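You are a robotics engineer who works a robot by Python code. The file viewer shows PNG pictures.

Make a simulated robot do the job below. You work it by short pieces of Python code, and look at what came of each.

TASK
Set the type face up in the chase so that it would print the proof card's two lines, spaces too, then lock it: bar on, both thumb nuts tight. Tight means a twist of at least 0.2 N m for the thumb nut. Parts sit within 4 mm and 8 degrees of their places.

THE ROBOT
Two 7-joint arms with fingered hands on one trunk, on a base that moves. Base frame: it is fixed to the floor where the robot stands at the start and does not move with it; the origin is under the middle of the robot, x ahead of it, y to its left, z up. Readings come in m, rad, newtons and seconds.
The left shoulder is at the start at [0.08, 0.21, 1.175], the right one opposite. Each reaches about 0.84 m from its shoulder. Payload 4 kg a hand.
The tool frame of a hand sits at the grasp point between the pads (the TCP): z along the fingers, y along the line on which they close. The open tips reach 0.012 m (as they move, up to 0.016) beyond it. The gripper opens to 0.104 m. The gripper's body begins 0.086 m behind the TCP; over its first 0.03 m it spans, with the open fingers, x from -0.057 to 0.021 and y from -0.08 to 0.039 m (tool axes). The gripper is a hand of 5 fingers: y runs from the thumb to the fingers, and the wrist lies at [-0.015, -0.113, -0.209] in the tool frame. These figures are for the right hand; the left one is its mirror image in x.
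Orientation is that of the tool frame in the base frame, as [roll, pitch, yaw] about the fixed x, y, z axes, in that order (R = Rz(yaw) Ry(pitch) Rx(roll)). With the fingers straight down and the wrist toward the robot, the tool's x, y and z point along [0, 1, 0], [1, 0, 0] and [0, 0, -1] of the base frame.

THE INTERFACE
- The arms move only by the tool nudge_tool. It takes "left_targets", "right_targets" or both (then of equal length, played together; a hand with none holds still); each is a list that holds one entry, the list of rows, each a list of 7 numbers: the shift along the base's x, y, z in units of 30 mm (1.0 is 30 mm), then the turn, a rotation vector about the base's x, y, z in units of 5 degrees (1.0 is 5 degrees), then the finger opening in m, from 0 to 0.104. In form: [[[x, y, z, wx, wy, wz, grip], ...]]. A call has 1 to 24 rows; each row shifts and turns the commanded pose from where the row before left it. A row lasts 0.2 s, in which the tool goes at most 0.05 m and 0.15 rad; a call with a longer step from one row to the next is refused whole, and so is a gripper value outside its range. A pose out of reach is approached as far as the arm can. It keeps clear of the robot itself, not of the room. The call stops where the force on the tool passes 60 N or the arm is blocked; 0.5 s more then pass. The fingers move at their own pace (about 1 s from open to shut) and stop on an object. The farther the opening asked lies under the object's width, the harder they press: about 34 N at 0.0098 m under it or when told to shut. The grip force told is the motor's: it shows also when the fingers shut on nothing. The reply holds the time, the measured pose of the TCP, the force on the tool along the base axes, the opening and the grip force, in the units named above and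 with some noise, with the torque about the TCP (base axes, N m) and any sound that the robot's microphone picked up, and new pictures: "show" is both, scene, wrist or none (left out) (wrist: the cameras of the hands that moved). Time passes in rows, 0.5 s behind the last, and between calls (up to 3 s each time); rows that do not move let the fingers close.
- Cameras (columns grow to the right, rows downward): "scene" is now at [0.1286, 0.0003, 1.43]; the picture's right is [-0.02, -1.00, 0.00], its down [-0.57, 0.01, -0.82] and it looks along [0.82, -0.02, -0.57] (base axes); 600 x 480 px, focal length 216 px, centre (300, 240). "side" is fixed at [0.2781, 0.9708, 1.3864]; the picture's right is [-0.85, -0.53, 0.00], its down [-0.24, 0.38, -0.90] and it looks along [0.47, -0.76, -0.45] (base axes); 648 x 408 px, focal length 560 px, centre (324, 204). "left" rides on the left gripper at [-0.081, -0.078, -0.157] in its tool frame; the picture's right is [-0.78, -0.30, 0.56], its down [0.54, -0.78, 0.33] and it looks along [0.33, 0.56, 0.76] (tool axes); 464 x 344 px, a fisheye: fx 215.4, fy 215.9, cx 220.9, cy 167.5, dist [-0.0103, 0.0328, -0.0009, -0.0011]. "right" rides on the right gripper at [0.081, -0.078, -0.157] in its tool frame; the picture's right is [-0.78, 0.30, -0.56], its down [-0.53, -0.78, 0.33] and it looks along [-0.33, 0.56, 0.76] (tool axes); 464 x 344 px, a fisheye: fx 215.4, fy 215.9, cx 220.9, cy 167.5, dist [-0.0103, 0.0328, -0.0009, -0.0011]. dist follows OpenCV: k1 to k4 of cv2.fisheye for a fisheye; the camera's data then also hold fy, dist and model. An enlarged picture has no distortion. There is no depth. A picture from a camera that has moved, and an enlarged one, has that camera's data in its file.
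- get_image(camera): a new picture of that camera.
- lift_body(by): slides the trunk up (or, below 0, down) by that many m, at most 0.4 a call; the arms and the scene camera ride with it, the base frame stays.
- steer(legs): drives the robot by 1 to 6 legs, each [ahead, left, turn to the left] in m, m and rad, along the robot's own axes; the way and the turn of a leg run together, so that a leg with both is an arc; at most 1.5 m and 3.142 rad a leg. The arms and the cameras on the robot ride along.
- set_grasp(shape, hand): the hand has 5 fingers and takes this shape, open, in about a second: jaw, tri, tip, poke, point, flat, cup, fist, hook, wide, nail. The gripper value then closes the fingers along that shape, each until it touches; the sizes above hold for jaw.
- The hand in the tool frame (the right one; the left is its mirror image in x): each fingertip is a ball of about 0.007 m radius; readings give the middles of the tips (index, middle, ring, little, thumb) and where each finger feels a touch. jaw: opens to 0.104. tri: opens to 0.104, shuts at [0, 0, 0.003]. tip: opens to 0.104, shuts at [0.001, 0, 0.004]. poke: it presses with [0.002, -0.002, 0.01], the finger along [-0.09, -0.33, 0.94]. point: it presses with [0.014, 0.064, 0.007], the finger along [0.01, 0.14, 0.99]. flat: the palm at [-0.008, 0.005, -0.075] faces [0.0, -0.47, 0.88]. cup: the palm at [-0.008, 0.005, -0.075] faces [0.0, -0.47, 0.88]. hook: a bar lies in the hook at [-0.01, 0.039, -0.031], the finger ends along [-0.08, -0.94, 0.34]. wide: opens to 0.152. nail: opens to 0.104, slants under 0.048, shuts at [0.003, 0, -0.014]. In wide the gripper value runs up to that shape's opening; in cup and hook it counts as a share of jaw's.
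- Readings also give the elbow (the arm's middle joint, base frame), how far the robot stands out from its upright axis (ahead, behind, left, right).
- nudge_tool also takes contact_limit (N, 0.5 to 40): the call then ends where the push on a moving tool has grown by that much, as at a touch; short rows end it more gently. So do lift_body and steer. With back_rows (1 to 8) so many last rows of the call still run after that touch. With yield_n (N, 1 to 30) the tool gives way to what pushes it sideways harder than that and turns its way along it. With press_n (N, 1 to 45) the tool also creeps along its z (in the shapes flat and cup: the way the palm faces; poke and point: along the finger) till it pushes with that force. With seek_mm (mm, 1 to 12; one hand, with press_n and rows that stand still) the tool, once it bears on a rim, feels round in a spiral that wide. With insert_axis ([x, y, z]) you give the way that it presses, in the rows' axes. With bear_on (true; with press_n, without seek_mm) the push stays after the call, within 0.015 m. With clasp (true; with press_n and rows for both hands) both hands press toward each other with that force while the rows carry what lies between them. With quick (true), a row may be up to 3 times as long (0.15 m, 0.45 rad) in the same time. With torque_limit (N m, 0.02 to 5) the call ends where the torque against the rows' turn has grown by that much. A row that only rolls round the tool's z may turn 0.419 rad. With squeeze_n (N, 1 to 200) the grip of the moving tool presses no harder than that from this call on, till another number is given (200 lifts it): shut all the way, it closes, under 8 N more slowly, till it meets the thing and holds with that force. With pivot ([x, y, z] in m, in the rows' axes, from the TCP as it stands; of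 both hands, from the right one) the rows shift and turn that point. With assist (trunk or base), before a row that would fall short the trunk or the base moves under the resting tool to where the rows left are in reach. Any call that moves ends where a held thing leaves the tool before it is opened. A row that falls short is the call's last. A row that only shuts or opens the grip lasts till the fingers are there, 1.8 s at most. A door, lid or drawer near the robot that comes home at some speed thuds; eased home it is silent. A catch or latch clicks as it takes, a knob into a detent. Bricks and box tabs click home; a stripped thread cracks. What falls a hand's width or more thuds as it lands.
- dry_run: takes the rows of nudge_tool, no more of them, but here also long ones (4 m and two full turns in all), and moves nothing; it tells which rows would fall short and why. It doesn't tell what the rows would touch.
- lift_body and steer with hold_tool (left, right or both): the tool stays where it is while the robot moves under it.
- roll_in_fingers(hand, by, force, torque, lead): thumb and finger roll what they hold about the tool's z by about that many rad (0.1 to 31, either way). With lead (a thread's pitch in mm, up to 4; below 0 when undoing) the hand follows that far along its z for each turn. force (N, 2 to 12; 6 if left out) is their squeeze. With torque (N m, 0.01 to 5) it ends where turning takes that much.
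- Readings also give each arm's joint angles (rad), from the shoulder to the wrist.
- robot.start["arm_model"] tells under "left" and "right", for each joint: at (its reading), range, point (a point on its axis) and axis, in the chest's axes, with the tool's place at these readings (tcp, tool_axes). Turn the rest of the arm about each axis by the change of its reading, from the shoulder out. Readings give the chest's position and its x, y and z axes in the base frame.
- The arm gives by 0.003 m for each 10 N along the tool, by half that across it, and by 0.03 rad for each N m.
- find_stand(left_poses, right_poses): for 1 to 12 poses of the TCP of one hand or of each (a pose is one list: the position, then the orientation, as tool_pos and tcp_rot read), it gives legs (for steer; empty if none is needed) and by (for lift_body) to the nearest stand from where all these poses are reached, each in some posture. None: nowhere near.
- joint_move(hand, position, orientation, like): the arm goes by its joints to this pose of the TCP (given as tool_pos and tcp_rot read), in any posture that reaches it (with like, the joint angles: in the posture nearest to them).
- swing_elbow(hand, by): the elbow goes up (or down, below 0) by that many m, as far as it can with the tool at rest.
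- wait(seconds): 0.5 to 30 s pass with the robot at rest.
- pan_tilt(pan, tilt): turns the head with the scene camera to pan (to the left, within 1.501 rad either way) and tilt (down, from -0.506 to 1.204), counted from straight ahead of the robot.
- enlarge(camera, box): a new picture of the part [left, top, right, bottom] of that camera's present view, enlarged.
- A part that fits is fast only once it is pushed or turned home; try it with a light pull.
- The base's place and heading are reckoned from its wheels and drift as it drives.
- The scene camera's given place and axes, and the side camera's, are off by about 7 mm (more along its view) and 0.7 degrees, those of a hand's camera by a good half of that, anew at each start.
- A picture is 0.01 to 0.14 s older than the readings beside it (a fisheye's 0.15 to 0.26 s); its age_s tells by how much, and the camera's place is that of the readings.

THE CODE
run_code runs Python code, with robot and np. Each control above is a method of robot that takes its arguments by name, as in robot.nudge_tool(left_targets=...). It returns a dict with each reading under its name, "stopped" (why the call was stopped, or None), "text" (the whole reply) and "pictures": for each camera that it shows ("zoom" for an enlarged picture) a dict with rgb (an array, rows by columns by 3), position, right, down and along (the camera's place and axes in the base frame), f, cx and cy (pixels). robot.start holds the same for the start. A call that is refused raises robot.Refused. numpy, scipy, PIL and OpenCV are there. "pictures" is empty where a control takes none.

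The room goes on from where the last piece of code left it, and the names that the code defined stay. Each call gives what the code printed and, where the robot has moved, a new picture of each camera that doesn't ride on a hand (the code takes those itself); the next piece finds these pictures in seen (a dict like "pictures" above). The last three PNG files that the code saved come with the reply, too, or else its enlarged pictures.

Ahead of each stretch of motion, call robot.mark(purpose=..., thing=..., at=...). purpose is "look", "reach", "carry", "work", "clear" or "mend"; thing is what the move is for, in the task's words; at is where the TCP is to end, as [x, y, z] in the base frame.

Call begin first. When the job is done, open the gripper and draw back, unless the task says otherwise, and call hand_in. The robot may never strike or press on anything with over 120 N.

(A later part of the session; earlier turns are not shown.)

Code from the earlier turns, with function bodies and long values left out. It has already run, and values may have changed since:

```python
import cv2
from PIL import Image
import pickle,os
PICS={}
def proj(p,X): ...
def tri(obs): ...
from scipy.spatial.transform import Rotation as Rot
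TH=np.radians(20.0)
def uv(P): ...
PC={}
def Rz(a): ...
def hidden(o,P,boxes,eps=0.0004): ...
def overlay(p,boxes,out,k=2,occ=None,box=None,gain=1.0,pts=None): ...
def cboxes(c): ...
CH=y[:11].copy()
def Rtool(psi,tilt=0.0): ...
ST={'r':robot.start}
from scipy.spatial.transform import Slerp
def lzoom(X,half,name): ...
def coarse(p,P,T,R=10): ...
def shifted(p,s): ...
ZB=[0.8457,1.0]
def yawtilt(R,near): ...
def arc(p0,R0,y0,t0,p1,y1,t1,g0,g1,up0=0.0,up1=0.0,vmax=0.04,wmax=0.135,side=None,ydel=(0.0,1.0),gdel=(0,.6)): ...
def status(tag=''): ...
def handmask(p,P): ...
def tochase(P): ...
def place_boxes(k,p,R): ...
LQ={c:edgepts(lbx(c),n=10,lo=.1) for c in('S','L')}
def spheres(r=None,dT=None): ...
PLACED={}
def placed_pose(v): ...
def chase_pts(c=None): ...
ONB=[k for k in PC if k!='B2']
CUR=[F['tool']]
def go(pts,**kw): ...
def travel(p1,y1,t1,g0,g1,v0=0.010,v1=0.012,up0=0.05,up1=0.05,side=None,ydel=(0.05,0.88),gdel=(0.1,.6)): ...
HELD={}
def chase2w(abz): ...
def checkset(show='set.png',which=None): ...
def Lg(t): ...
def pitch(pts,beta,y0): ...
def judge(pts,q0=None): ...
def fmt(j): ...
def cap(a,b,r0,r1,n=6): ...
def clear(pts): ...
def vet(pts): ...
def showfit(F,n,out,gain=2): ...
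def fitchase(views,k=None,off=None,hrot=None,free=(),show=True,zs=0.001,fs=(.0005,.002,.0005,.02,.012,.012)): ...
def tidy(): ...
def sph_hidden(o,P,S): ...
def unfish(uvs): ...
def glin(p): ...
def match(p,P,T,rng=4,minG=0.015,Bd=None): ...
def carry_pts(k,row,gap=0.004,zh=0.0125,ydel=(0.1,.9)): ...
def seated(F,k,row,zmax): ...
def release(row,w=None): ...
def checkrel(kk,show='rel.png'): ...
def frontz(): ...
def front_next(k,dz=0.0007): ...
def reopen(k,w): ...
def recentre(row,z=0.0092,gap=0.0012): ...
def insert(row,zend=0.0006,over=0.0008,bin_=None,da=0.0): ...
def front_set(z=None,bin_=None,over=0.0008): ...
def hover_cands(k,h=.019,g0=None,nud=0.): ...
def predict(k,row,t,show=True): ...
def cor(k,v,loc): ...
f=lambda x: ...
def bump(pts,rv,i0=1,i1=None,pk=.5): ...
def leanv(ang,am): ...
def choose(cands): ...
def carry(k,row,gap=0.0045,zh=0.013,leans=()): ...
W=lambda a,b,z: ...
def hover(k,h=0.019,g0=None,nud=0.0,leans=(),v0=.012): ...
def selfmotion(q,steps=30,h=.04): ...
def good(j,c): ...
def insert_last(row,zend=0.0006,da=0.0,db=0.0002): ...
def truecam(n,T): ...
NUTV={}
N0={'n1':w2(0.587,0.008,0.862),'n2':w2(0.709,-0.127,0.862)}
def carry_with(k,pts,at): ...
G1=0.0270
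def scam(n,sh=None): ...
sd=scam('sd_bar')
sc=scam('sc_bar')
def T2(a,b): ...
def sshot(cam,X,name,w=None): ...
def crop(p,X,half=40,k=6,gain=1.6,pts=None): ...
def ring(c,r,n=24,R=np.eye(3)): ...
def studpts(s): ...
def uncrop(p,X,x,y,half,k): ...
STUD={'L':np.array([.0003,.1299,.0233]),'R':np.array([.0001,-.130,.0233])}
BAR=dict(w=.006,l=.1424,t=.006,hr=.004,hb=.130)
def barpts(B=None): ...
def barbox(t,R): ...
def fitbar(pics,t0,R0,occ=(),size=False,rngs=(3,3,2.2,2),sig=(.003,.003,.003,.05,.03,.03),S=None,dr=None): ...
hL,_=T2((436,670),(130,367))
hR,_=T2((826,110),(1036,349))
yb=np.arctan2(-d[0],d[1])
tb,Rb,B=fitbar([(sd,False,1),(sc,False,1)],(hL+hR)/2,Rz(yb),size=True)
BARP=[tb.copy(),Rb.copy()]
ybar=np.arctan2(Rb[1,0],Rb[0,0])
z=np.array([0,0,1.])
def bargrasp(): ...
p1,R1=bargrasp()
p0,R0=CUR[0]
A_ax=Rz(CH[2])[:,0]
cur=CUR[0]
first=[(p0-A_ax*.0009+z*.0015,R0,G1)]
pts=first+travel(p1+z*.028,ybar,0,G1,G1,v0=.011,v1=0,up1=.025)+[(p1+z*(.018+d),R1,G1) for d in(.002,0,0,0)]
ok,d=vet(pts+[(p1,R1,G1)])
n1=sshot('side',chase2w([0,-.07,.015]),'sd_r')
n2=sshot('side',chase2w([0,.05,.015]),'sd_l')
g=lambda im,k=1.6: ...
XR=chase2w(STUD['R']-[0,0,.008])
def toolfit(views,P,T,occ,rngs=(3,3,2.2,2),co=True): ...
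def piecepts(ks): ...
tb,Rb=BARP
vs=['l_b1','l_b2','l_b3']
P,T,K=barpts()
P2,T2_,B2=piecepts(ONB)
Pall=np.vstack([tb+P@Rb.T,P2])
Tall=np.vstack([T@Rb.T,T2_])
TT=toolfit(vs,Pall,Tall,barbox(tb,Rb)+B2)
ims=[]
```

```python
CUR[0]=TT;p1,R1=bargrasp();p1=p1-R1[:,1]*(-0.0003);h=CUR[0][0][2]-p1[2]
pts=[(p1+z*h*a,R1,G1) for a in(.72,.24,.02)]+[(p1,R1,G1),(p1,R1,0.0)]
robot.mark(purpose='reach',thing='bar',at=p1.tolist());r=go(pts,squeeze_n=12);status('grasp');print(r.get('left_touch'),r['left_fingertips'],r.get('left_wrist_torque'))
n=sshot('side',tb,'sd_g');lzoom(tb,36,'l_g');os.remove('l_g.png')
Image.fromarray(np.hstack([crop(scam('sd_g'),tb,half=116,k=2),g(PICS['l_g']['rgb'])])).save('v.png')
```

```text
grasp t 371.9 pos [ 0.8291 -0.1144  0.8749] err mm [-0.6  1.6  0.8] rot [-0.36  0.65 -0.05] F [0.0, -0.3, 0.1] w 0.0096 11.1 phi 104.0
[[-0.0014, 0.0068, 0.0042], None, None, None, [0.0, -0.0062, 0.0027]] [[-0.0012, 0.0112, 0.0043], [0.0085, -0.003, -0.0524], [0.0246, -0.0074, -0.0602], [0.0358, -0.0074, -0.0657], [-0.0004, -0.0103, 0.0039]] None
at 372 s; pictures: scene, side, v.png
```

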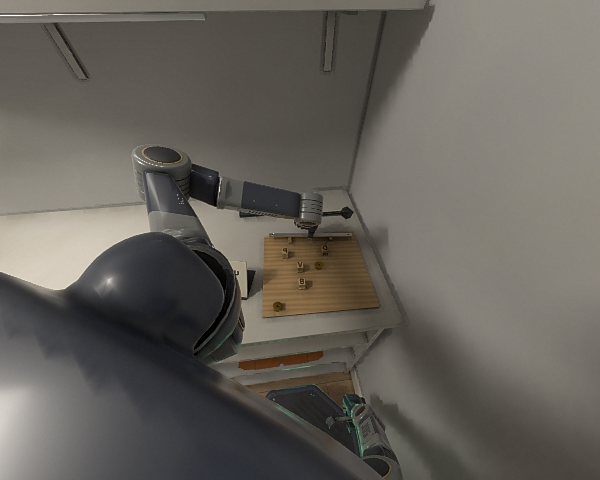

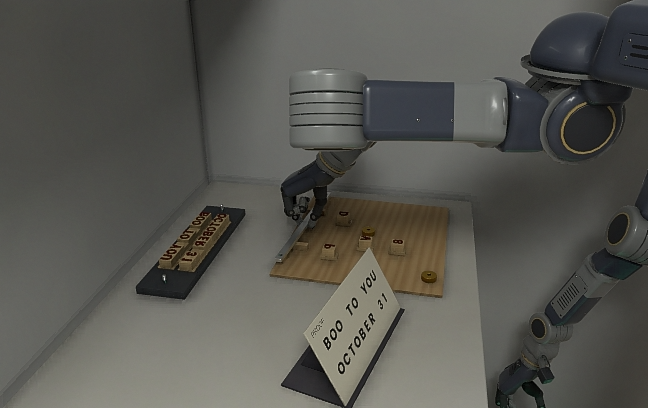

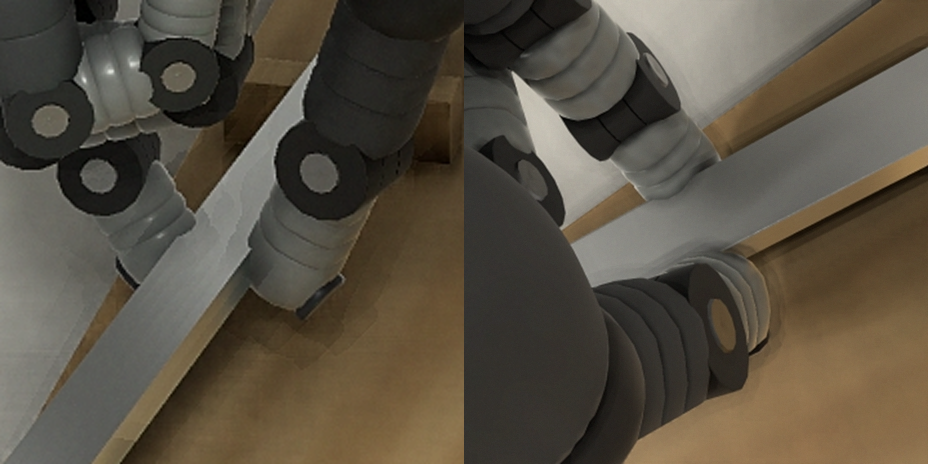

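```python
p0,R0=CUR[0];HELD['k']=None
robot.mark(purpose='carry',thing='bar',at=chase2w([0,0,.038]).tolist())
r=go([(p0+z*d,R0,0) for d in(.002,.007,.012,.014,.014,.014,.014)]);status('lifted');print(r.get('left_touch'),r['left_fingertips']);print(r['text'][:900])
def barshots(t,R):
    sshot('side',t+R@[0,.10,0],'sd_bl');sshot('side',t+R@[0,-.07,0],'sd_br');sshot('scene',t,'sc_b')
    return [(scam('sd_bl'),False,1),(scam('sd_br'),False,1),(scam('sc_b'),False,1)]
def barview(pics,t,R,out='v.png'):
    P=t+barpts()[0]@R.T;P=P[~hidden(pics[0][0]['position'],P,barbox(t,R),.0002)]
    Image.fromarray(np.vstack([np.hstack([crop(pics[i][0],t+R@[0,s*.128,0],half=50,k=4,pts=P,gain=1.4) for s,i in zip((1,0,-1),ii)]) for ii in((0,1,1),(2,2,2))])).save(out)
t1=tb+z*.0135;pics=barshots(t1,Rb);t1,R1b,_=fitbar(pics,t1,Rb,S=spheres(),rngs=(6,4,3,2.2,2));barview(pics,t1,R1b)
print(uv(t1),np.round(np.degrees(Rot.from_matrix(Rb.T@R1b).as_rotvec()),2))
```

```text
lifted t 373.5 pos [ 0.8303 -0.1158  0.8875] err mm [ 1.   0.7 -0.6] rot [-0.36  0.65 -0.05] F [-0.1, -0.2, -0.4] w 0.0097 12.0 phi 104.0
[[-0.0011, 0.0072, 0.004], None, None, None, [0.0, -0.0057, 0.0036]] [[-0.0012, 0.0112, 0.0043], [0.0081, -0.0017, -0.0574], [0.024, -0.0048, -0.0656], [0.0369, -0.0044, -0.0716], [-0.0004, -0.0103, 0.0039]]
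t: 373.5
left_tool_pos: [0.8198, 0.1752, 0.8875]
left_tcp_rot: [-3.129, 0.003, 1.838]
left_wrist_force: [-0.1, -0.2, -0.4]
left_mean force: [0.04, -0.35, -0.6]
left_moment: [0.01, 0.02, 0.02]
left_gripper_width: 0.0097
left_gripper_force: 12.0
left_shape: tip
left_fingertips: [[-0.0012, 0.0112, 0.0043], [0.0081, -0.0017, -0.0574], [0.024, -0.0048, -0.0656], [0.0369, -0.0044, -0.0716], [-0.0004, -0.0103, 0.0039]]
left_touch: [[-0.0011, 0.0072, 0.004], -, -, -, [0.0, -0.0057, 0.0036]]
left_joint angles: [1.063, 1.634, -1.909, 1.805, 0.874, -1.203, 1.663]
left_elbow: [0.6096, 0.4249, 1.2009]
right_tool_pos: [0.3911, -0.0783, 0.3829]
right_tcp_rot: [-2.706, 0.0, 1.852]
right_wrist_force: [0.1, 0.2, 0.1]
right_mean force: [0.18, -0.13, -0.1]
right_moment: [-0.02, -0.02, -0.01]
right_gripper_width: 0.0439
right_gripper_force: 0.0
right_shape: jaw
right_fingertips: [[0.0053, 0.0294, 0.003], [-0
  bar fit rms 0.64 [34, 23, 93] d [-0.72 -0.09  0.68] [-0.22  0.45 -0.61] 
[ 0.828  -0.1166  0.8875] [-0.22  0.45 -0.61]
at 374 s; pictures: scene, side, v.png
```

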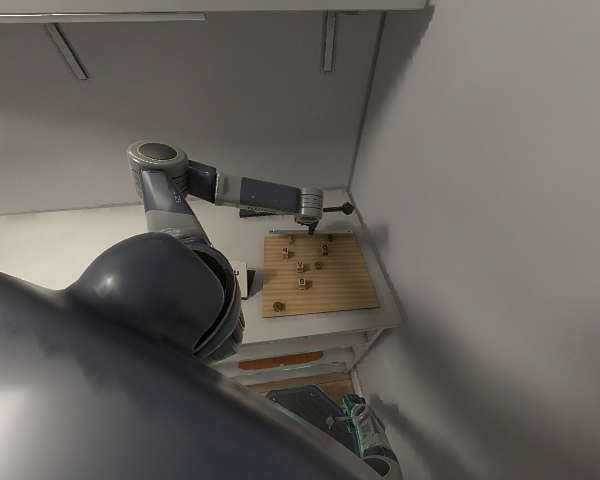

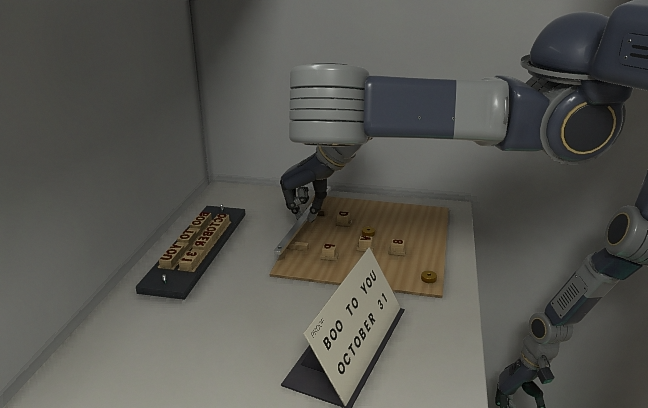

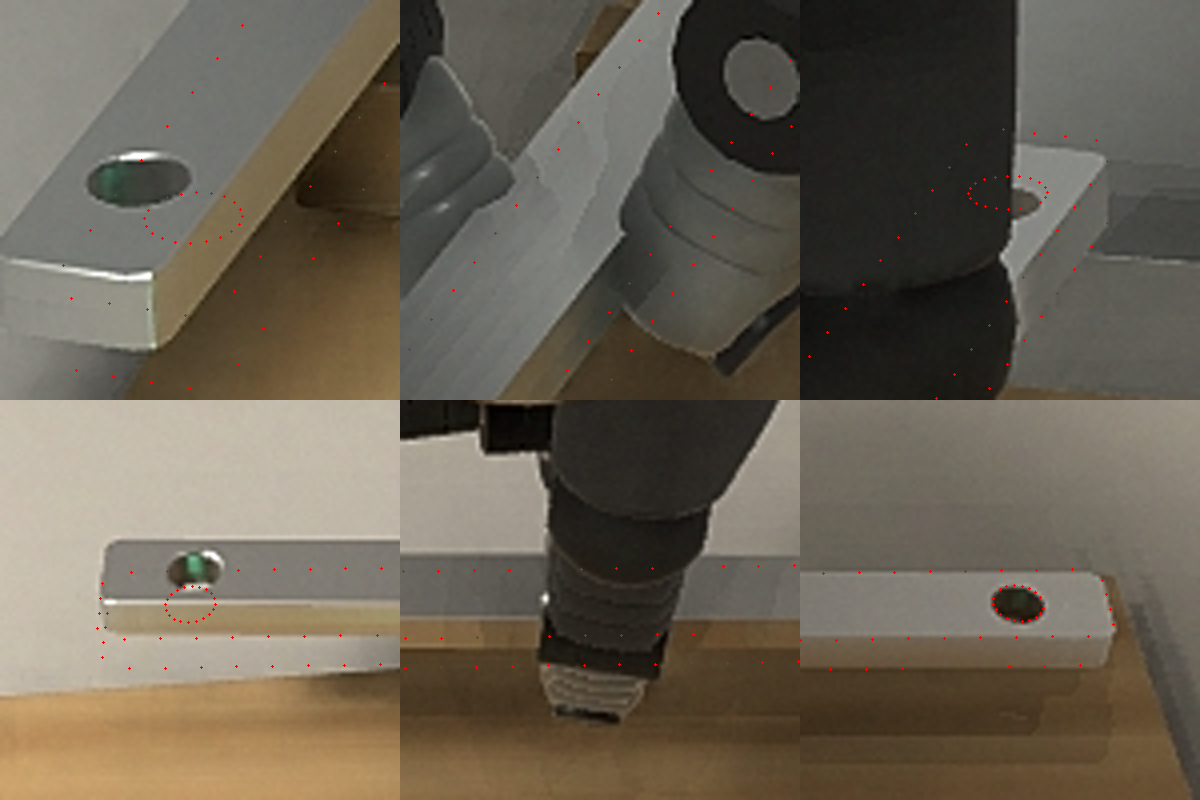

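```python
XLh=t1+R1b@[0,.128,0];XRh=t1+R1b@[0,-.128,0]
hL,res=tri([(pics[0][0],*uncrop(pics[0][0],XLh,139,181,50,4)),(pics[2][0],*uncrop(pics[2][0],XLh,194,170,50,4))]);print(uv(hL),res)
hR,res=tri([(pics[1][0],*uncrop(pics[1][0],XRh,201,203,50,4)),(pics[2][0],*uncrop(pics[2][0],XRh,217,204,50,4))]);print(uv(hR),res,np.linalg.norm(hL-hR))
def frame(hL,hR):
    y=(hL-hR)/np.linalg.norm(hL-hR);x=np.cross(y,z);x/=np.linalg.norm(x);return (hL+hR)/2,np.c_[x,y,np.cross(x,y)]
t1,R1b,_=fitbar(pics,*frame(hL,hR),S=spheres());barview(pics,t1,R1b)
print(uv(t1),np.round(np.degrees(Rot.from_matrix(Rb.T@R1b).as_rotvec()),2))
pT,RT=CUR[0];print('in tool',np.round(RT.T@(t1-pT)*1000,1))
```

```text
[0.8442 0.0119 0.8891] [0.2 0.2]
[ 0.8168 -0.2464  0.8868] [0.1 0.1] 0.25974681543333455
  bar fit rms 0.30 [108, 57, 187] d [-0.03  0.08  0.07] [-0.01  2.1   0.03] 
[ 0.8305 -0.1171  0.888 ] [ 0.51  2.09 -1.38]
in tool [-0.9  1.5  0.1]
at 374 s; pictures: v.png
```

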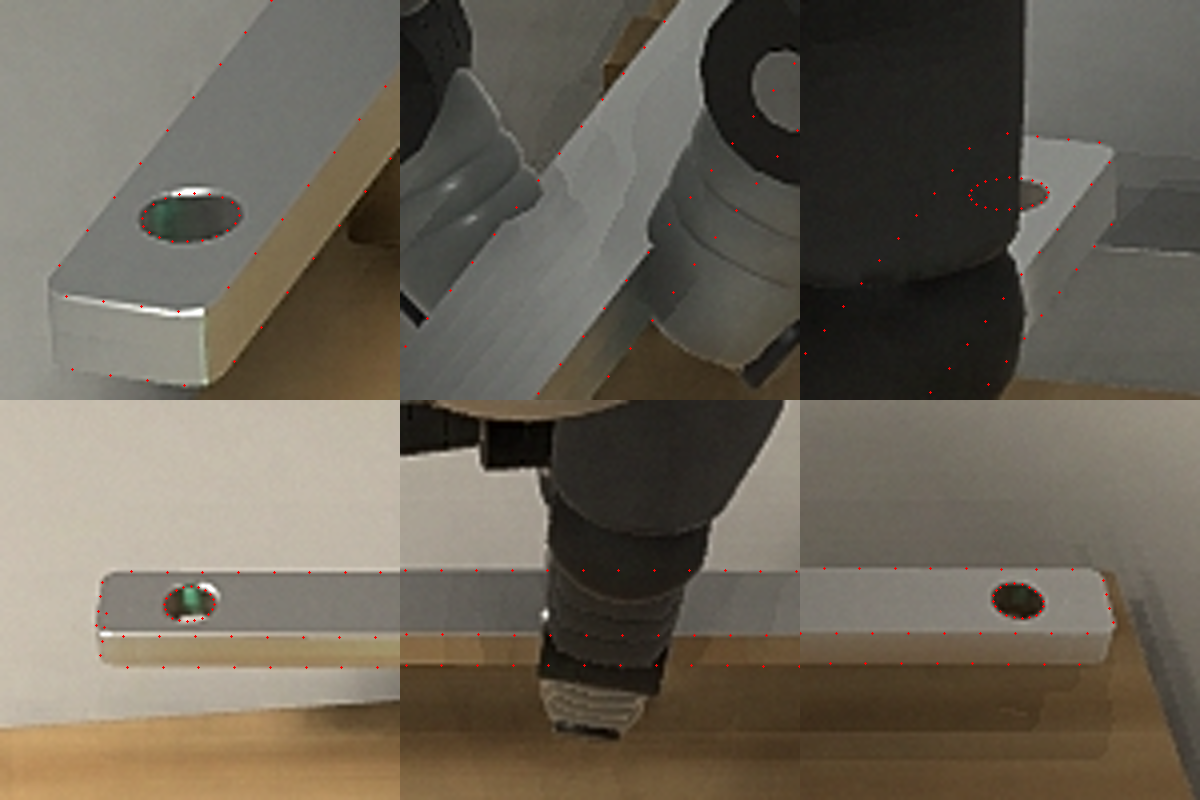

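```python
BH=dict(t=t1,R=R1b,tool=CUR[0])
def bar_target(zh,pitch,da=0.,db=0.):
    R=Rz(CH[2])@Rot.from_rotvec([np.radians(pitch),0,0]).as_matrix();s=STUD['R']
    return chase2w([s[0]+.0001+da,s[1]+db,zh+.0015])-R@np.array([0,-.130,-.0045]),R
def bar_tool(t,R,rollfix=1.0):
    D=R@BH['R'].T;rv=BH['R'].T@Rot.from_matrix(D).as_rotvec();rv[1]*=rollfix;D=Rot.from_rotvec(BH['R']@rv).as_matrix()
    return t+D@(BH['tool'][0]-BH['t']),D@BH['tool'][1]
pH,RH=bar_tool(*bar_target(.0290,5.5));yH,tH=yawtilt(RH,ST['yaw']);print(np.degrees([yH-TH,tH]),np.round(tochase(pH)*1000,1))
p0,R0=CUR[0];S_=Slerp([0,1],Rot.from_matrix([R0,RH]))
base=arc(p0,R0,0,0,pH+z*.012,0,0,0,0,.035,.02,vmax=.026);n=len(base)
e=np.clip((np.arange(1,n+1)/n-.15)/.75,0,1);e=e*e*(3-2*e)
pts=[(b[0],S_(a).as_matrix(),0) for b,a in zip(base,e)]+[(pH+z*d,RH,0) for d in(.006,.002,0,0,0,0)]
for p,R,_ in pts[::2]:
    D=R@BH['tool'][1].T;t=p+D@(BH['t']-BH['tool'][0]);Rr=D@BH['R'];print(np.round(tochase(t+Rr@[0,-.1427,-.006])*1000),np.round(tochase(t+Rr@[0,.1427,-.006])*1000),end=' | ')
ok,d=vet(pts);print('\n',ok,d,len(pts))
```

```text
[1.7297812  4.97265402] [-1.3 -0.1 47.6]
[-196. -245.   32.] [-164.   38.   34.] | [-166. -228.   54.] [-135.   55.   58.] | [-117. -203.   58.] [-96.  81.  69.] | [ -66. -178.   56.] [-57. 107.  77.] | [ -17. -152.   53.] [-16. 132.  79.] | [   0. -142.   40.] [  0. 142.  67.] | [   0. -142.   30.] [  0. 142.  57.] | [   0. -142.   28.] [  0. 142.  55.] | [   0. -142.   28.] [  0. 142.  55.] | 
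 True phi 105..107 end 107 q6 0.98 ez 1.20 dq 0.09 mar 0.45 [0.167 0.099 0.038] 17
at 374 s; pictures: scene, side
```

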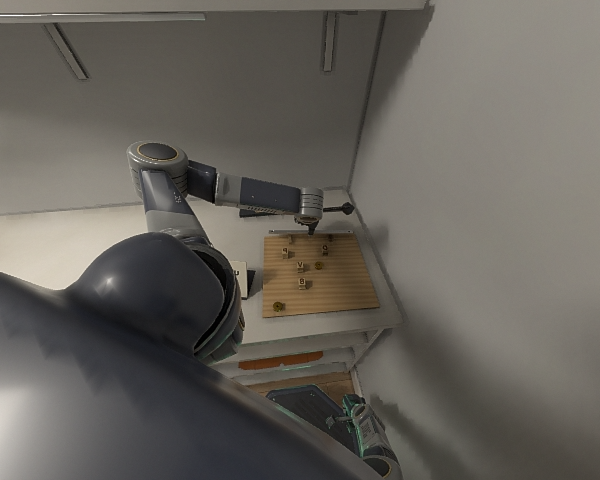

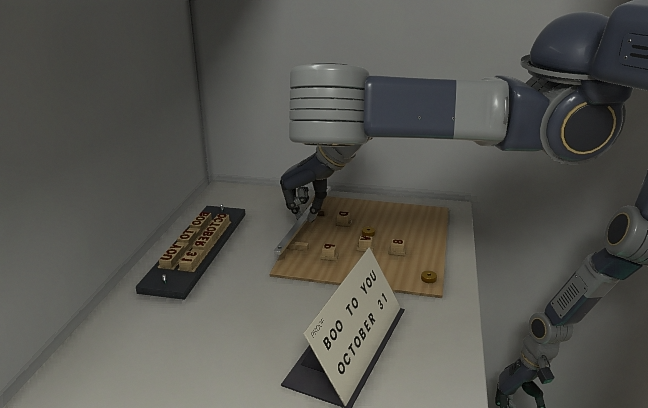

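```python
robot.mark(purpose='carry',thing='bar',at=pH.tolist());r=go(pts);status('carried');print(r.get('left_touch'))
def bar_pred():
    D=CUR[0][1]@BH['tool'][1].T;return CUR[0][0]+D@(BH['t']-BH['tool'][0]),D@BH['R']
def barshots(t,R):
    sshot('side',t+R@[0,.10,0],'sd_bl');sshot('side',t+R@[0,-.07,0],'sd_br');sshot('scene',t,'sc_b')
    lzoom(t+R@[0,-.115,-.008],40,'l_b1');lzoom(t+R@[0,-.045,-.008],55,'l_b2');os.remove('l_b1.png');os.remove('l_b2.png')
    return [(scam('sd_bl',(.5,-.3)),False,1),(scam('sd_br',(.5,-.3)),False,1),(scam('sc_b',(0,.15)),False,1)]
t2,R2=bar_pred();pics=barshots(t2,R2);barview(pics,t2,R2)
Image.fromarray(np.hstack([g(PICS['l_b1']['rgb']),g(PICS['l_b2']['rgb'])])).save('v2.png')
```

```text
carried t 377.0 pos [ 1.009  -0.0118  0.9052] err mm [0.3 0.  0.2] rot [-0.47  0.31  0.07] F [-0.3, 0.5, -0.9] w 0.0097 12.5 phi 108.0
[[-0.0013, 0.007, 0.0037], None, None, None, [-0.0001, -0.0067, 0.0028]]
at 377 s; pictures: scene, side, v.png, v2.png
```

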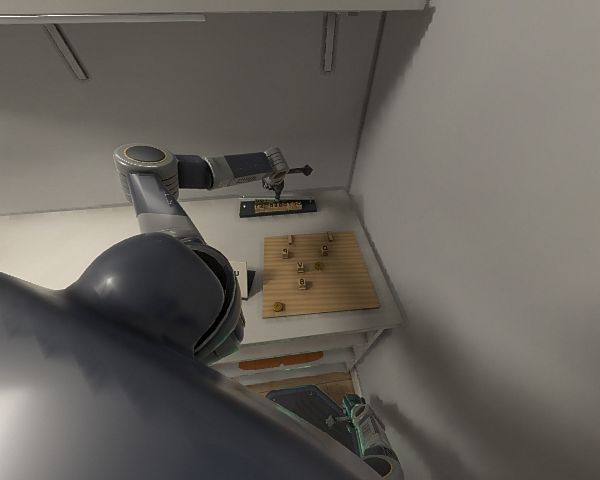

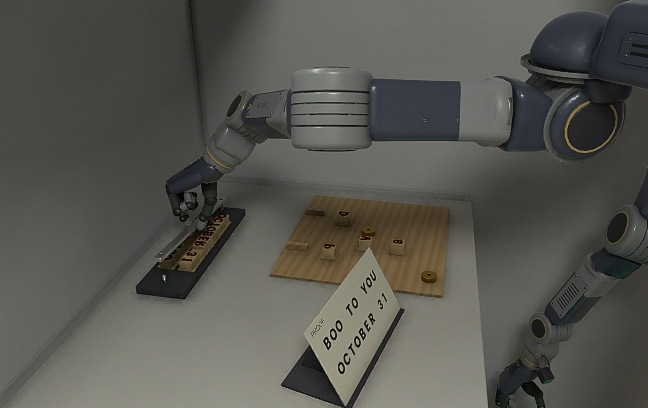

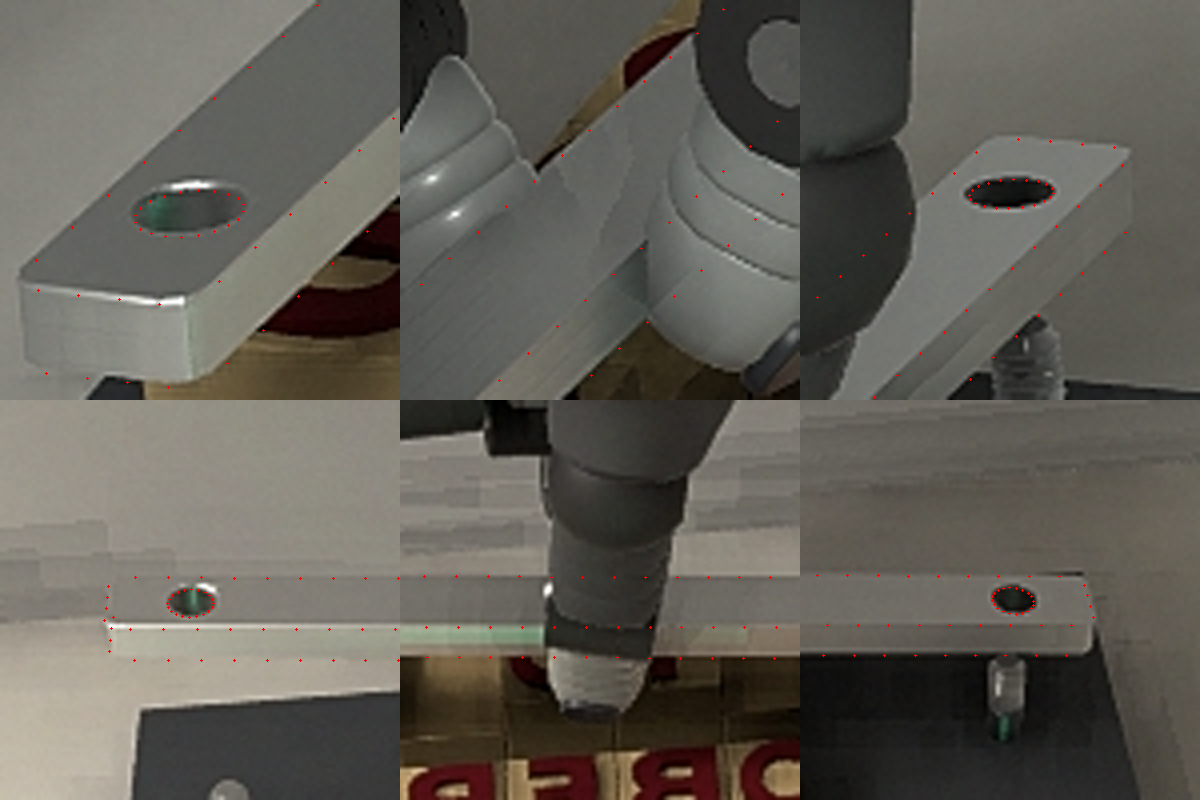

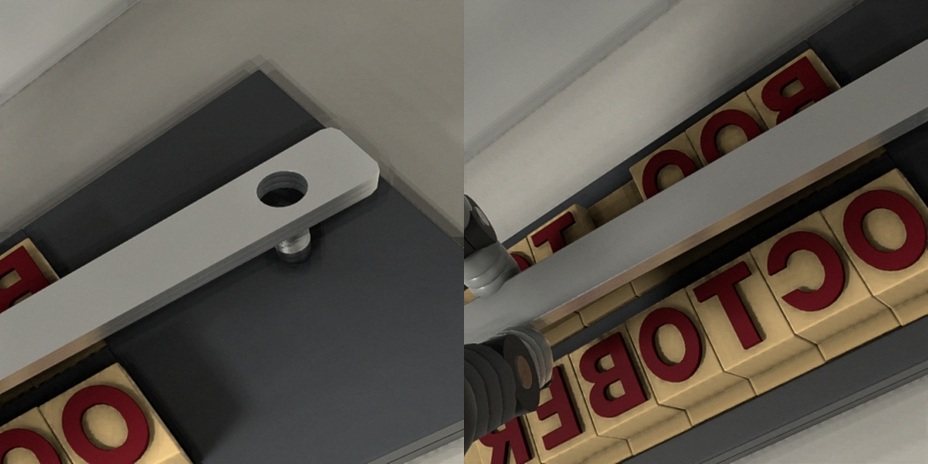

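```python
def formepts():
    Pc,Tc,Nc,Kc=chase_pts();Pf=[];Tf=[];B=cboxes(CH)
    for n in PLACED:
        t,R=placed_pose(PLACED[n]);L,TT_=LQ['S' if n[0]=='S' else 'L'];Pf.append((t+L@R.T)[::2]);Tf.append((TT_@R.T)[::2]);B=B+place_boxes(n,t,R)
    return np.vstack([Pc[Kc<2]]+Pf),np.vstack([Tc[Kc<2]]+Tf),B
def register(p,P,T,occ,S):
    s=np.zeros(2);H_,W_=p['rgb'].shape[:2];q=proj(p,P);i=np.where((q[:,0]>4)&(q[:,1]>4)&(q[:,0]<W_-4)&(q[:,1]<H_-4))[0];i=i[~hidden(p['position'],P[i],occ,.0002)];i=i[~sph_hidden(p['position'],P[i],S)]
    for rng in(2.5,2,1.6):
        pp=shifted(p,s);m,nn,ok,w=match(pp,P[i],T[i],rng,0.02);d=((m-proj(pp,P[i]))*nn).sum(1)[ok];N=nn[ok];w=w[ok];ds=np.zeros(2)
        for _ in range(6):
            ww=w**2/(1+((d-N@ds)/.6)**2);ds=np.linalg.solve(N.T@(N*ww[:,None])+np.eye(2)*2,N.T@(ww*d))
        s+=ds
    return shifted(p,s),np.round(s,2),int(ok.sum())
def barmeasure(t,R,shots=True,show=True):
    pics=barshots(t,R) if shots else [(scam(n),False,1) for n in('sd_bl','sd_br','sc_b')]
    P,T,B=formepts();occ=B+[(c,Rr,h+.001) for c,Rr,h in barbox(t,R)];S=spheres(dT=CUR[0])
    reg=[register(p,P,T,occ,S) for p,_,_ in pics];print('  reg',[(r_[1].tolist(),r_[2]) for r_ in reg]);pics=[(r_[0],False,1) for r_ in reg]
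    TT=toolfit(['l_b1','l_b2'],P,T,occ);S=spheres(dT=TT);pics+=[(truecam(n,TT),True,.6) for n in('l_b1','l_b2')]
    t,R,_=fitbar(pics,t,R,occ=B,S=S,rngs=(3.5,3,3,2.2,2))
    rv=np.degrees(Rot.from_matrix(Rz(CH[2]).T@R).as_rotvec())
    print('  pitch/roll/yaw',np.round(rv,2),'\n  R hole bottom',np.round(tochase(t+R@[0,-.13,-.006])*1000,2),'mid',np.round(tochase(t+R@[0,0,-.006])*1000,2),'L hole bottom',np.round(tochase(t+R@[0,.13,-.006])*1000,2),'in tool',np.round(TT[1].T@(t-TT[0])*1000,1))
    if show:
        Pb=t+barpts()[0]@R.T;ims=[]
        for i,X,hf,k in((0,t+R@[0,.128,-.012],66,3),(1,t+R@[0,-.128,-.008],50,4),(2,t+R@[0,-.128,-.008],33,6),(3,t+R@[0,-.128,-.004],100,2),(1,t,66,3),(2,t+R@[0,.128,-.016],50,4)):
            p=pics[i][0];Pv=np.vstack([Pb,studpts('L'),studpts('R')]);Pv=Pv[~hidden(p['position'],Pv,barbox(t,R),.0002)];ims.append(cv2.resize(crop(p,X,half=hf,k=k,pts=Pv,gain=1.5),(400,400)))
        Image.fromarray(np.vstack([np.hstack(ims[:3]),np.hstack(ims[3:])])).save('v.png')
    return t,R,TT,pics
t2,R2,TT,pics=barmeasure(t2,R2,shots=False)
```

```text
reg [([0.87, 0.01], 554), ([1.24, -0.13], 272), ([0.12, 0.35], 932)]
  tool fit rms 0.50 [130, 447] d [ 1.9  0.2 -0.2] [-0.03  0.1   0.1 ] true-aim [ 0.7  0.3 -0.6] [-0.51  0.26 -0.03]
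  bar fit rms 0.32 [105, 96, 180, 60, 62] d [ 0.33 -0.22  0.21] [ 0.05 -0.13  0.03] 
  pitch/roll/yaw [ 5.55 -0.13  0.03] 
  R hole bottom [   0.62 -130.08   29.08] mid [ 0.54 -0.69 41.65] L hole bottom [  0.46 128.7   54.22] in tool [-1.1  1.1 -0.7]
at 377 s; pictures: v.png
```

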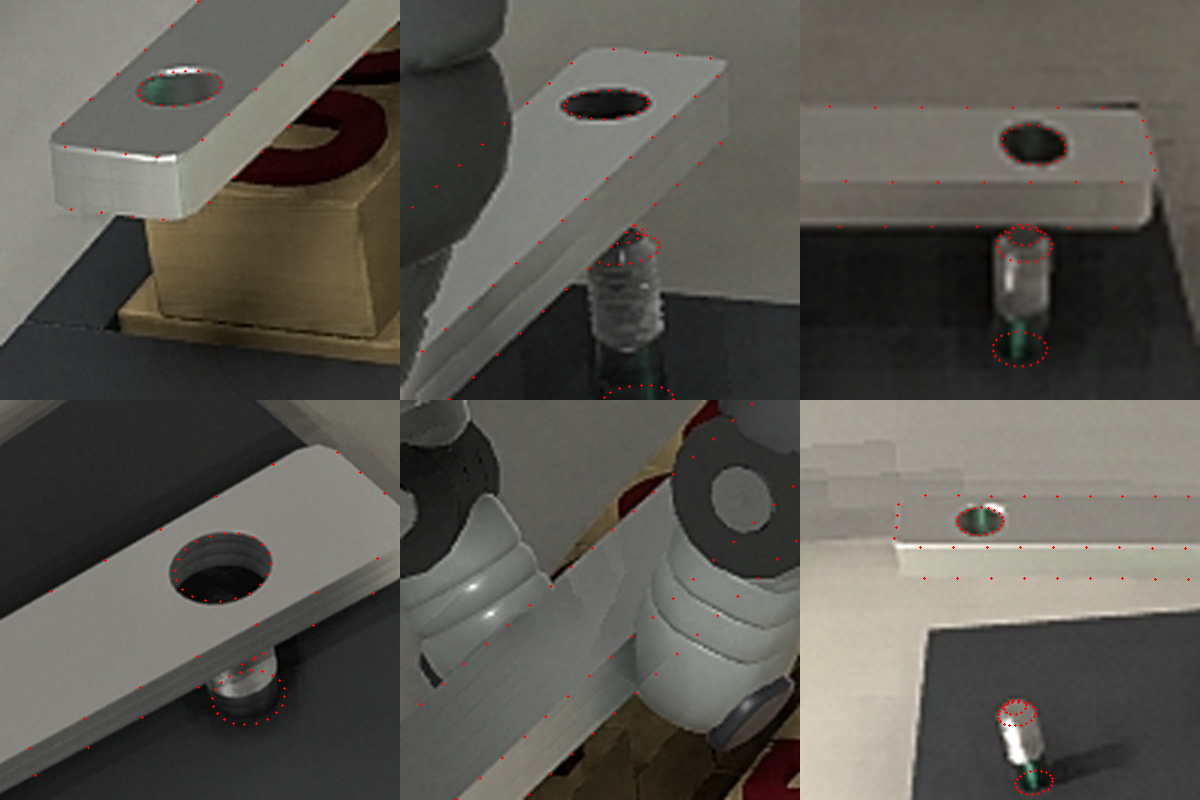

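```python
BH=dict(t=t2,R=R2,tool=TT);CUR[0]=TT
way=[(.0262,5.7),(.0235,5.9),(.0208,6.1),(.0190,6.3),(.0186,6.3)]
pts=[(*bar_tool(*bar_target(zh,pi)),0) for zh,pi in way];pts+=[pts[-1]]*3
print([np.round(tochase(p[0]+p[1]@[0,.012,.0127])*1000,1) for p in pts[-1:]])
robot.mark(purpose='carry',thing='bar',at=pts[-1][0].tolist());r=go(pts,contact_limit=3);status('lowered');print(r.get('left_touch'),r.get('left_mean force'))
t2,R2,TT,pics=barmeasure(*bar_pred())
```

```text
[array([11.5,  1.3, 25.9])]
lowered t 378.8 pos [ 1.0085 -0.0125  0.8969] err mm [-0.3 -0.9  1.3] rot [ 0.17  0.6  -0.11] F [-0.1, -0.5, -0.3] w 0.0097 11.7 phi 108.0
[[-0.0005, 0.0073, 0.0045], None, None, None, [0.0001, -0.0059, 0.0036]] [0.1, -0.06, -0.6]
  reg [([0.48, 0.25], 514), ([0.7, 0.32], 303), ([0.07, 0.21], 857)]
  tool fit rms 0.52 [127, 385] d [ 0.8 -0.9 -0.9] [-0.08  0.14  0.05] true-aim [-0.2 -0.2 -0.3] [0.11 0.53 0.03]
  bar fit rms 0.33 [106, 99, 185, 63, 60] d [-0.35 -0.04 -0.14] [ 0.23  0.28 -0.06] 
  pitch/roll/yaw [ 6.53  0.28 -0.04] 
  R hole bottom [  -0.32 -129.78   17.94] mid [-0.18 -0.62 32.73] L hole bottom [ -0.05 128.53  47.52] in tool [-0.9  0.9 -0.9]
at 379 s; pictures: scene, side, v.png
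```

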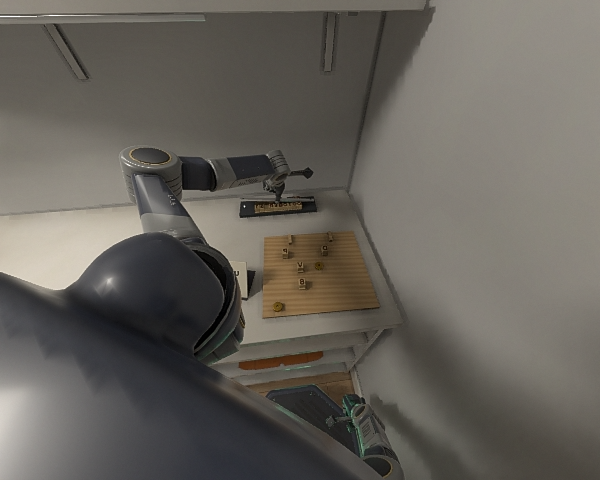

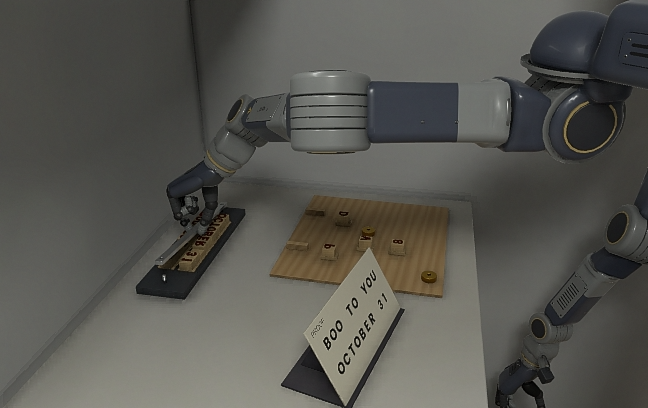

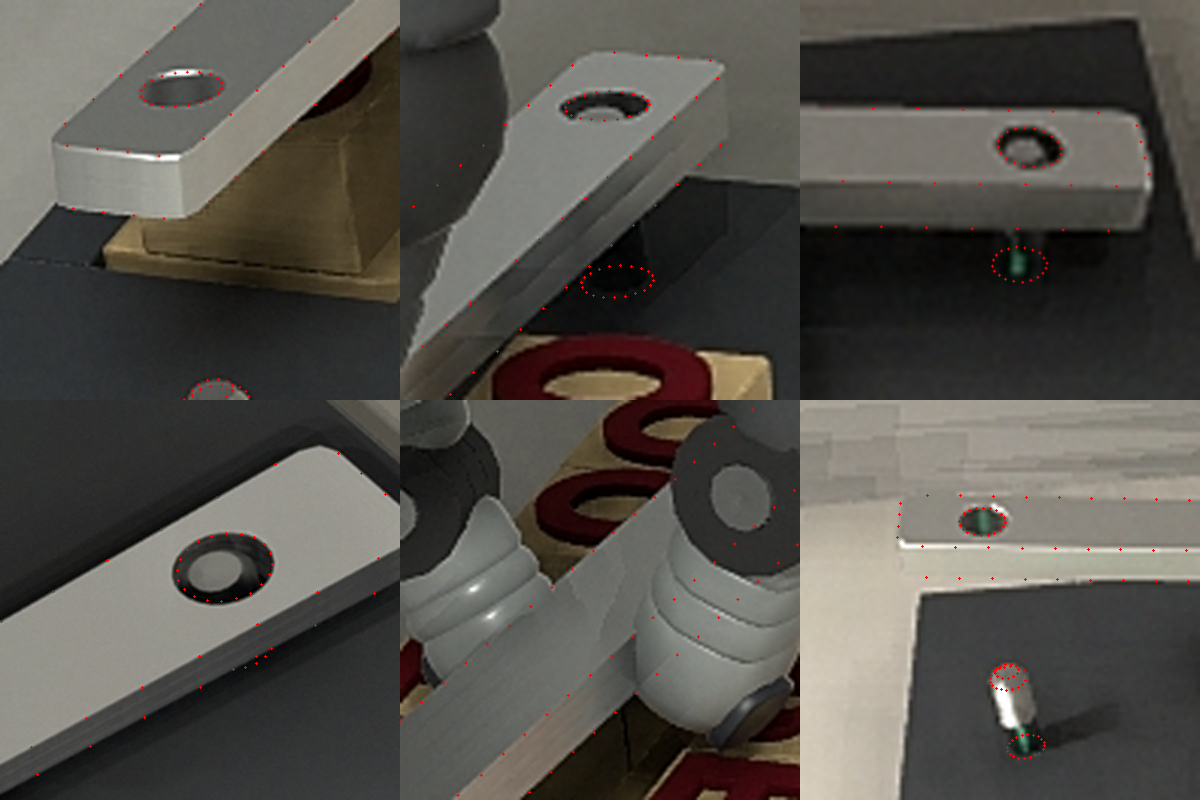

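```python
T0=ST['aim'][:2];CUR[0]=T0
robot.mark(purpose='clear',thing='bar',at=(T0[0]+[0,0,.02]).tolist())
r=go([(*T0,0.021),(*T0,0.021),(*T0,0.021)]);print(r['left_gripper_width'],np.array(r['left_fingertips'])[[0,4]].tolist(),r.get('left_touch'),r['left_wrist_force'],[l for l in r['text'].split('\n') if not l.startswith(('left_','right_'))])
t3,R3,TT,pics=barmeasure(chase2w([.0002,0,.014]),Rz(CH[2]))
```

```text
0.0202 [[-0.0004, 0.0181, 0.0042], [0.0002, -0.0178, 0.0026]] None [-0.2, 0.0, 0.1] ['t: 380.7', "left joints allow a turn about the tool's z of: [1.745, -1.396]", 'trunk travel left (down, up): [-0.55, 0.29]', 'robot x, y, heading: [0.2228, 0.0704, -0.417]', 'stands out: [0.607, 0.27, 0.588, 0.288]', 'chest position: [0.2257, 0.0721, 1.1757]', 'chest axes: [[0.9144, -0.4049, -0.0019], [0.4049, 0.9144, -0.0016], [0.0024, 0.0007, 1.0]]', 'head pan, tilt: [0.66, 0.848]']
  reg [([0.2, 0.54], 444), ([0.56, 0.34], 430), ([0.1, 0.05], 932)]
  tool fit rms 0.55 [154, 491] d [ 0.9 -1.  -1. ] [-0.07  0.12  0.02] true-aim [-0.  -0.3 -0.1] [0.13 0.51 0.  ]
  bar fit rms 0.42 [80, 47, 116, 50, 35] d [0.6  0.52 0.04] [ 0.04 -0.3   0.06] 
  pitch/roll/yaw [ 0.04 -0.3   0.06] 
  R hole bottom [   0.98 -129.48    7.95] mid [0.83 0.52 8.04] L hole bottom [  0.69 130.52   8.13] in tool [-1.5  1.3 24.1]
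at 381 s; pictures: scene, side, v.png
```

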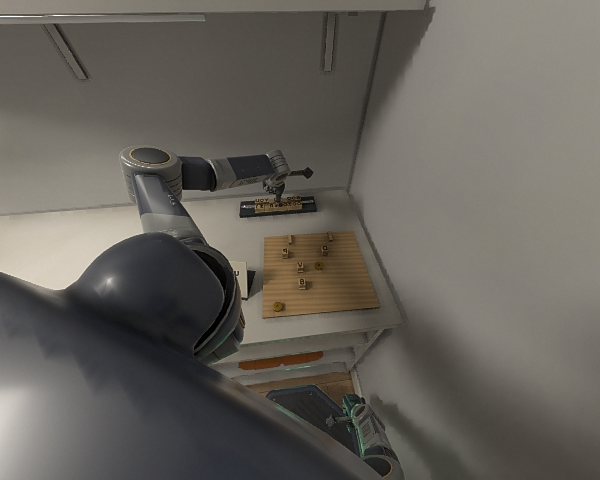

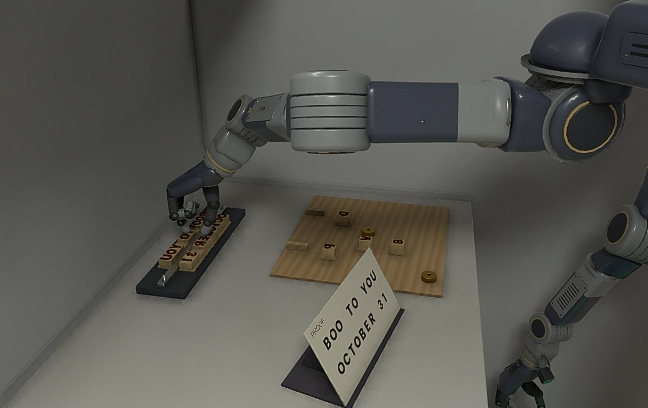

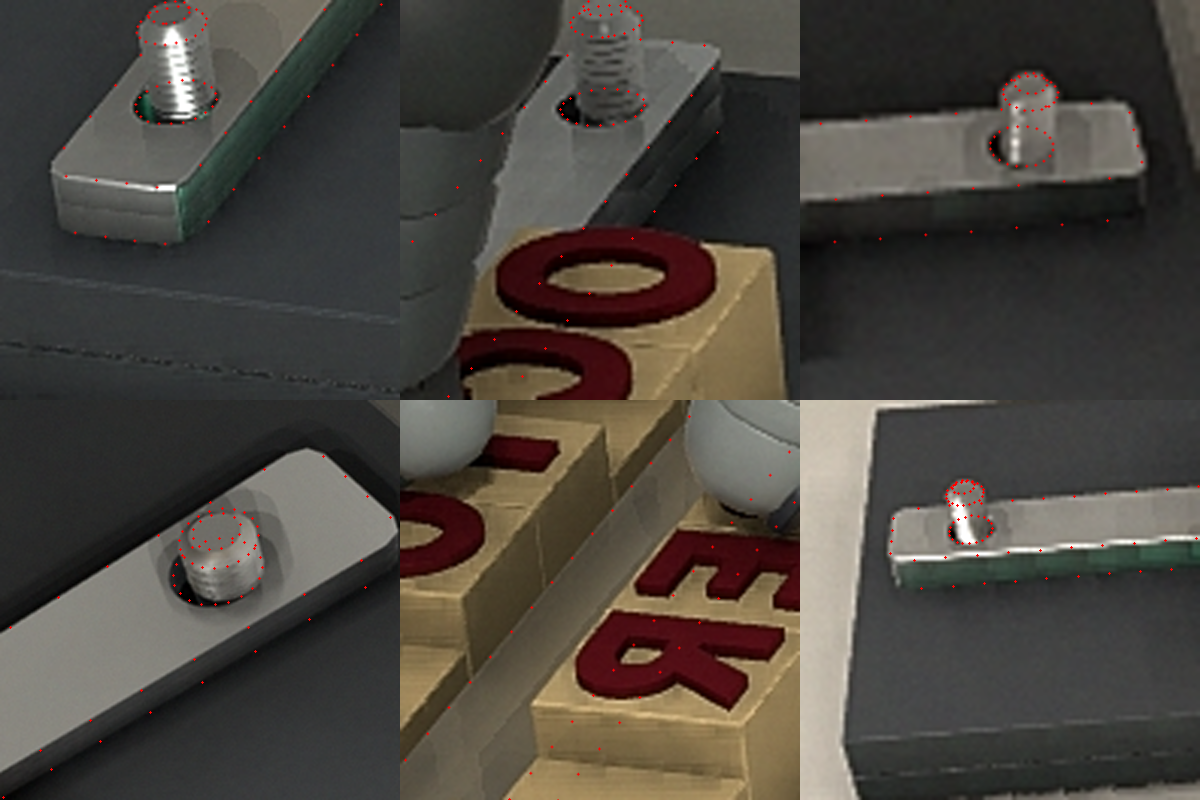

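```python
BARSET=barbox(t3,R3)
NUT=dict(r=.014,h=.010,hr=.003)   # origin: middle of the top face
def nutpts(N=None):
    N=N or NUT;P=[];T=[];K=[];Nn=[]
    for i in range(12):
        a0,a1=i*np.pi/6,(i+1)*np.pi/6;A=N['r']*np.array([np.cos(a0),np.sin(a0),0]);B=N['r']*np.array([np.cos(a1),np.sin(a1),0]);nn=(A+B)/np.linalg.norm(A+B)
        for kk,zz in((0,0),(1,-N['h'])):
            for s in(.22,.5,.78):P.append(A+(B-A)*s+[0,0,zz]);T.append((B-A)/np.linalg.norm(B-A));K.append(kk);Nn.append(nn)
    for q in np.linspace(0,2*np.pi,20,endpoint=False):P.append([N['hr']*np.cos(q),N['hr']*np.sin(q),0]);T.append([-np.sin(q),np.cos(q),0]);K.append(2);Nn.append([0,0,1])
    return np.array(P),np.array(T,float),np.array(K),np.array(Nn,float)
def fitnut(pics,t0,R0,occ=(),size=False,rngs=(3,3,2.2,2),sig=(.002,.002,.002,.05,.05,.3),S=None,quiet=False,hole=True):
    x=np.zeros(6+(3 if size else 0));N0_=dict(NUT);sg=np.r_[sig,[.001]*(len(x)-6)]
    def mod(x):
        N=dict(N0_)
        if size:
            for i,k in enumerate(('r','h','hr')):N[k]+=x[6+i]
        P,T,K,Nn=nutpts(N);R=Rot.from_rotvec([x[3],x[4],0]).as_matrix()@R0@Rz(x[5]);t=t0+x[:3];return t+P@R.T,T@R.T,K,Nn@R.T,t,R,N
    for it,rng in enumerate(rngs):
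        P,T,K,Nn,t,R,N=mod(x);M=[]
        for p,hand,wt in pics:
            H_,W_=p['rgb'].shape[:2];q=proj(p,P);d=p['position']-P;d/=np.linalg.norm(d,axis=1)[:,None]
            i=np.where((q[:,0]>4)&(q[:,1]>4)&(q[:,0]<W_-4)&(q[:,1]<H_-4)&((K!=1)|((d*Nn).sum(1)>.08))&((K!=2)|hole))[0]
            i=i[~hidden(p['position'],P[i],list(occ),.0002)]
            if S is not None:i=i[~sph_hidden(p['position'],P[i],S)]
            if hand and len(i):i=i[handmask(p,P[i])]
            if len(i)<6:continue
            mmpx=np.median((P[i]-p['position'])@p['along'])/p['f']*1000
            q,nn,ok,w=match(p,P[i],T[i],rng*max(.6,.3/mmpx)**.7,0.02);M.append((p,i[ok],q[ok],nn[ok],wt*w[ok]*min(1,mmpx/.25)*np.where(K[i][ok]==1,.6,1)))
        def f(x):
            P=mod(x)[0];return np.concatenate([((proj(p,P[i])-q)*nn).sum(1)*w for p,i,q,nn,w in M])
        r0=f(x);J=np.stack([(f(x+1e-5*e)-r0)/1e-5 for e in np.eye(len(x))],1);dx=np.zeros(len(x))
        for _ in range(8):
            rr=r0+J@dx;w=(1/(1+(rr/.7)**2) if _ else np.ones(len(rr)))/.6**2
            dx=-np.linalg.solve(J.T@(J*w[:,None])+np.diag(1/sg**2),J.T@(w*r0)+x/sg**2)
        x=x+dx
    P,T,K,Nn,t,R,N=mod(x);rms=float(np.sqrt(np.mean(f(x)**2)));n=sum(len(m[1]) for m in M)
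    if not quiet:print('  nut fit rms %.2f'%rms,[len(m[1]) for m in M],'d',np.round(x[:3]*1000,2),np.round(np.degrees(x[3:6]),1),{k:round(float(v)*1000,2) for k,v in N.items()} if size else '')
    return t,R,N,rms,n
def bestnut(pics,t0,R0=np.eye(3),**kw):
    res=[fitnut(pics,t0,R0@Rz(np.radians(a)),quiet=True,**kw) for a in(0,10,20)];b=min(res,key=lambda r_:r_[3]);return fitnut(pics,b[0],b[1],**kw)
def nutview(p,t,R,half,k,extra=None,gain=1.6):
    P,T,K,Nn=nutpts();P=t+P@R.T;d=p['position']-P;P=P[(K!=1)|((d*(Nn@R.T)).sum(1)>0)]
    return cv2.resize(crop(p,t-R[:,2]*.005,half=half,k=k,pts=P if extra is None else np.vstack([P,extra]),gain=gain),(400,400))
NP={};ims=[]
for n in('n1','n2'):
    t0=np.r_[N0[n][:2],ZB[0]+.0095];sshot('side',t0,'sd_'+n);sshot('scene',t0,'sc_'+n)
    pics=[(scam('sd_'+n),False,1),(scam('sc_'+n),False,1),(NUTV[n+'a'],False,.5)]
    t,R,N,_,_=bestnut(pics,t0,size=True,sig=(.002,.002,.002,.002,.002,.3),rngs=(4,3,3,2.2,2));NP[n]=[t,R];print(n,uv(t),np.round(np.degrees(np.arctan2(R[1,0],R[0,0])-TH),1))
    old=dict(NUT);NUT.update(N);ims.append(np.hstack([nutview(pics[0][0],t,R,66,3),nutview(pics[1][0],t,R,40,5),nutview(pics[2][0],t,R,133,2,gain=2.2)]));NUT.update(old)
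Image.fromarray(np.vstack(ims)).save('v.png')
```

```text
nut fit rms 0.41 [67, 62, 70] d [0.03 0.04 0.03] [ 0.  -0.   0.1] {'r': 12.96, 'h': 10.58, 'hr': 3.29}
n1 [0.5887 0.0065 0.8643] 0.4
  nut fit rms 0.40 [61, 61, 71] d [-0.02  0.   -0.01] [-0.1 -0.   0.6] {'r': 13.05, 'h': 10.5, 'hr': 3.19}
n2 [ 0.7091 -0.1265  0.8644] -16.6
at 381 s; pictures: v.png
```

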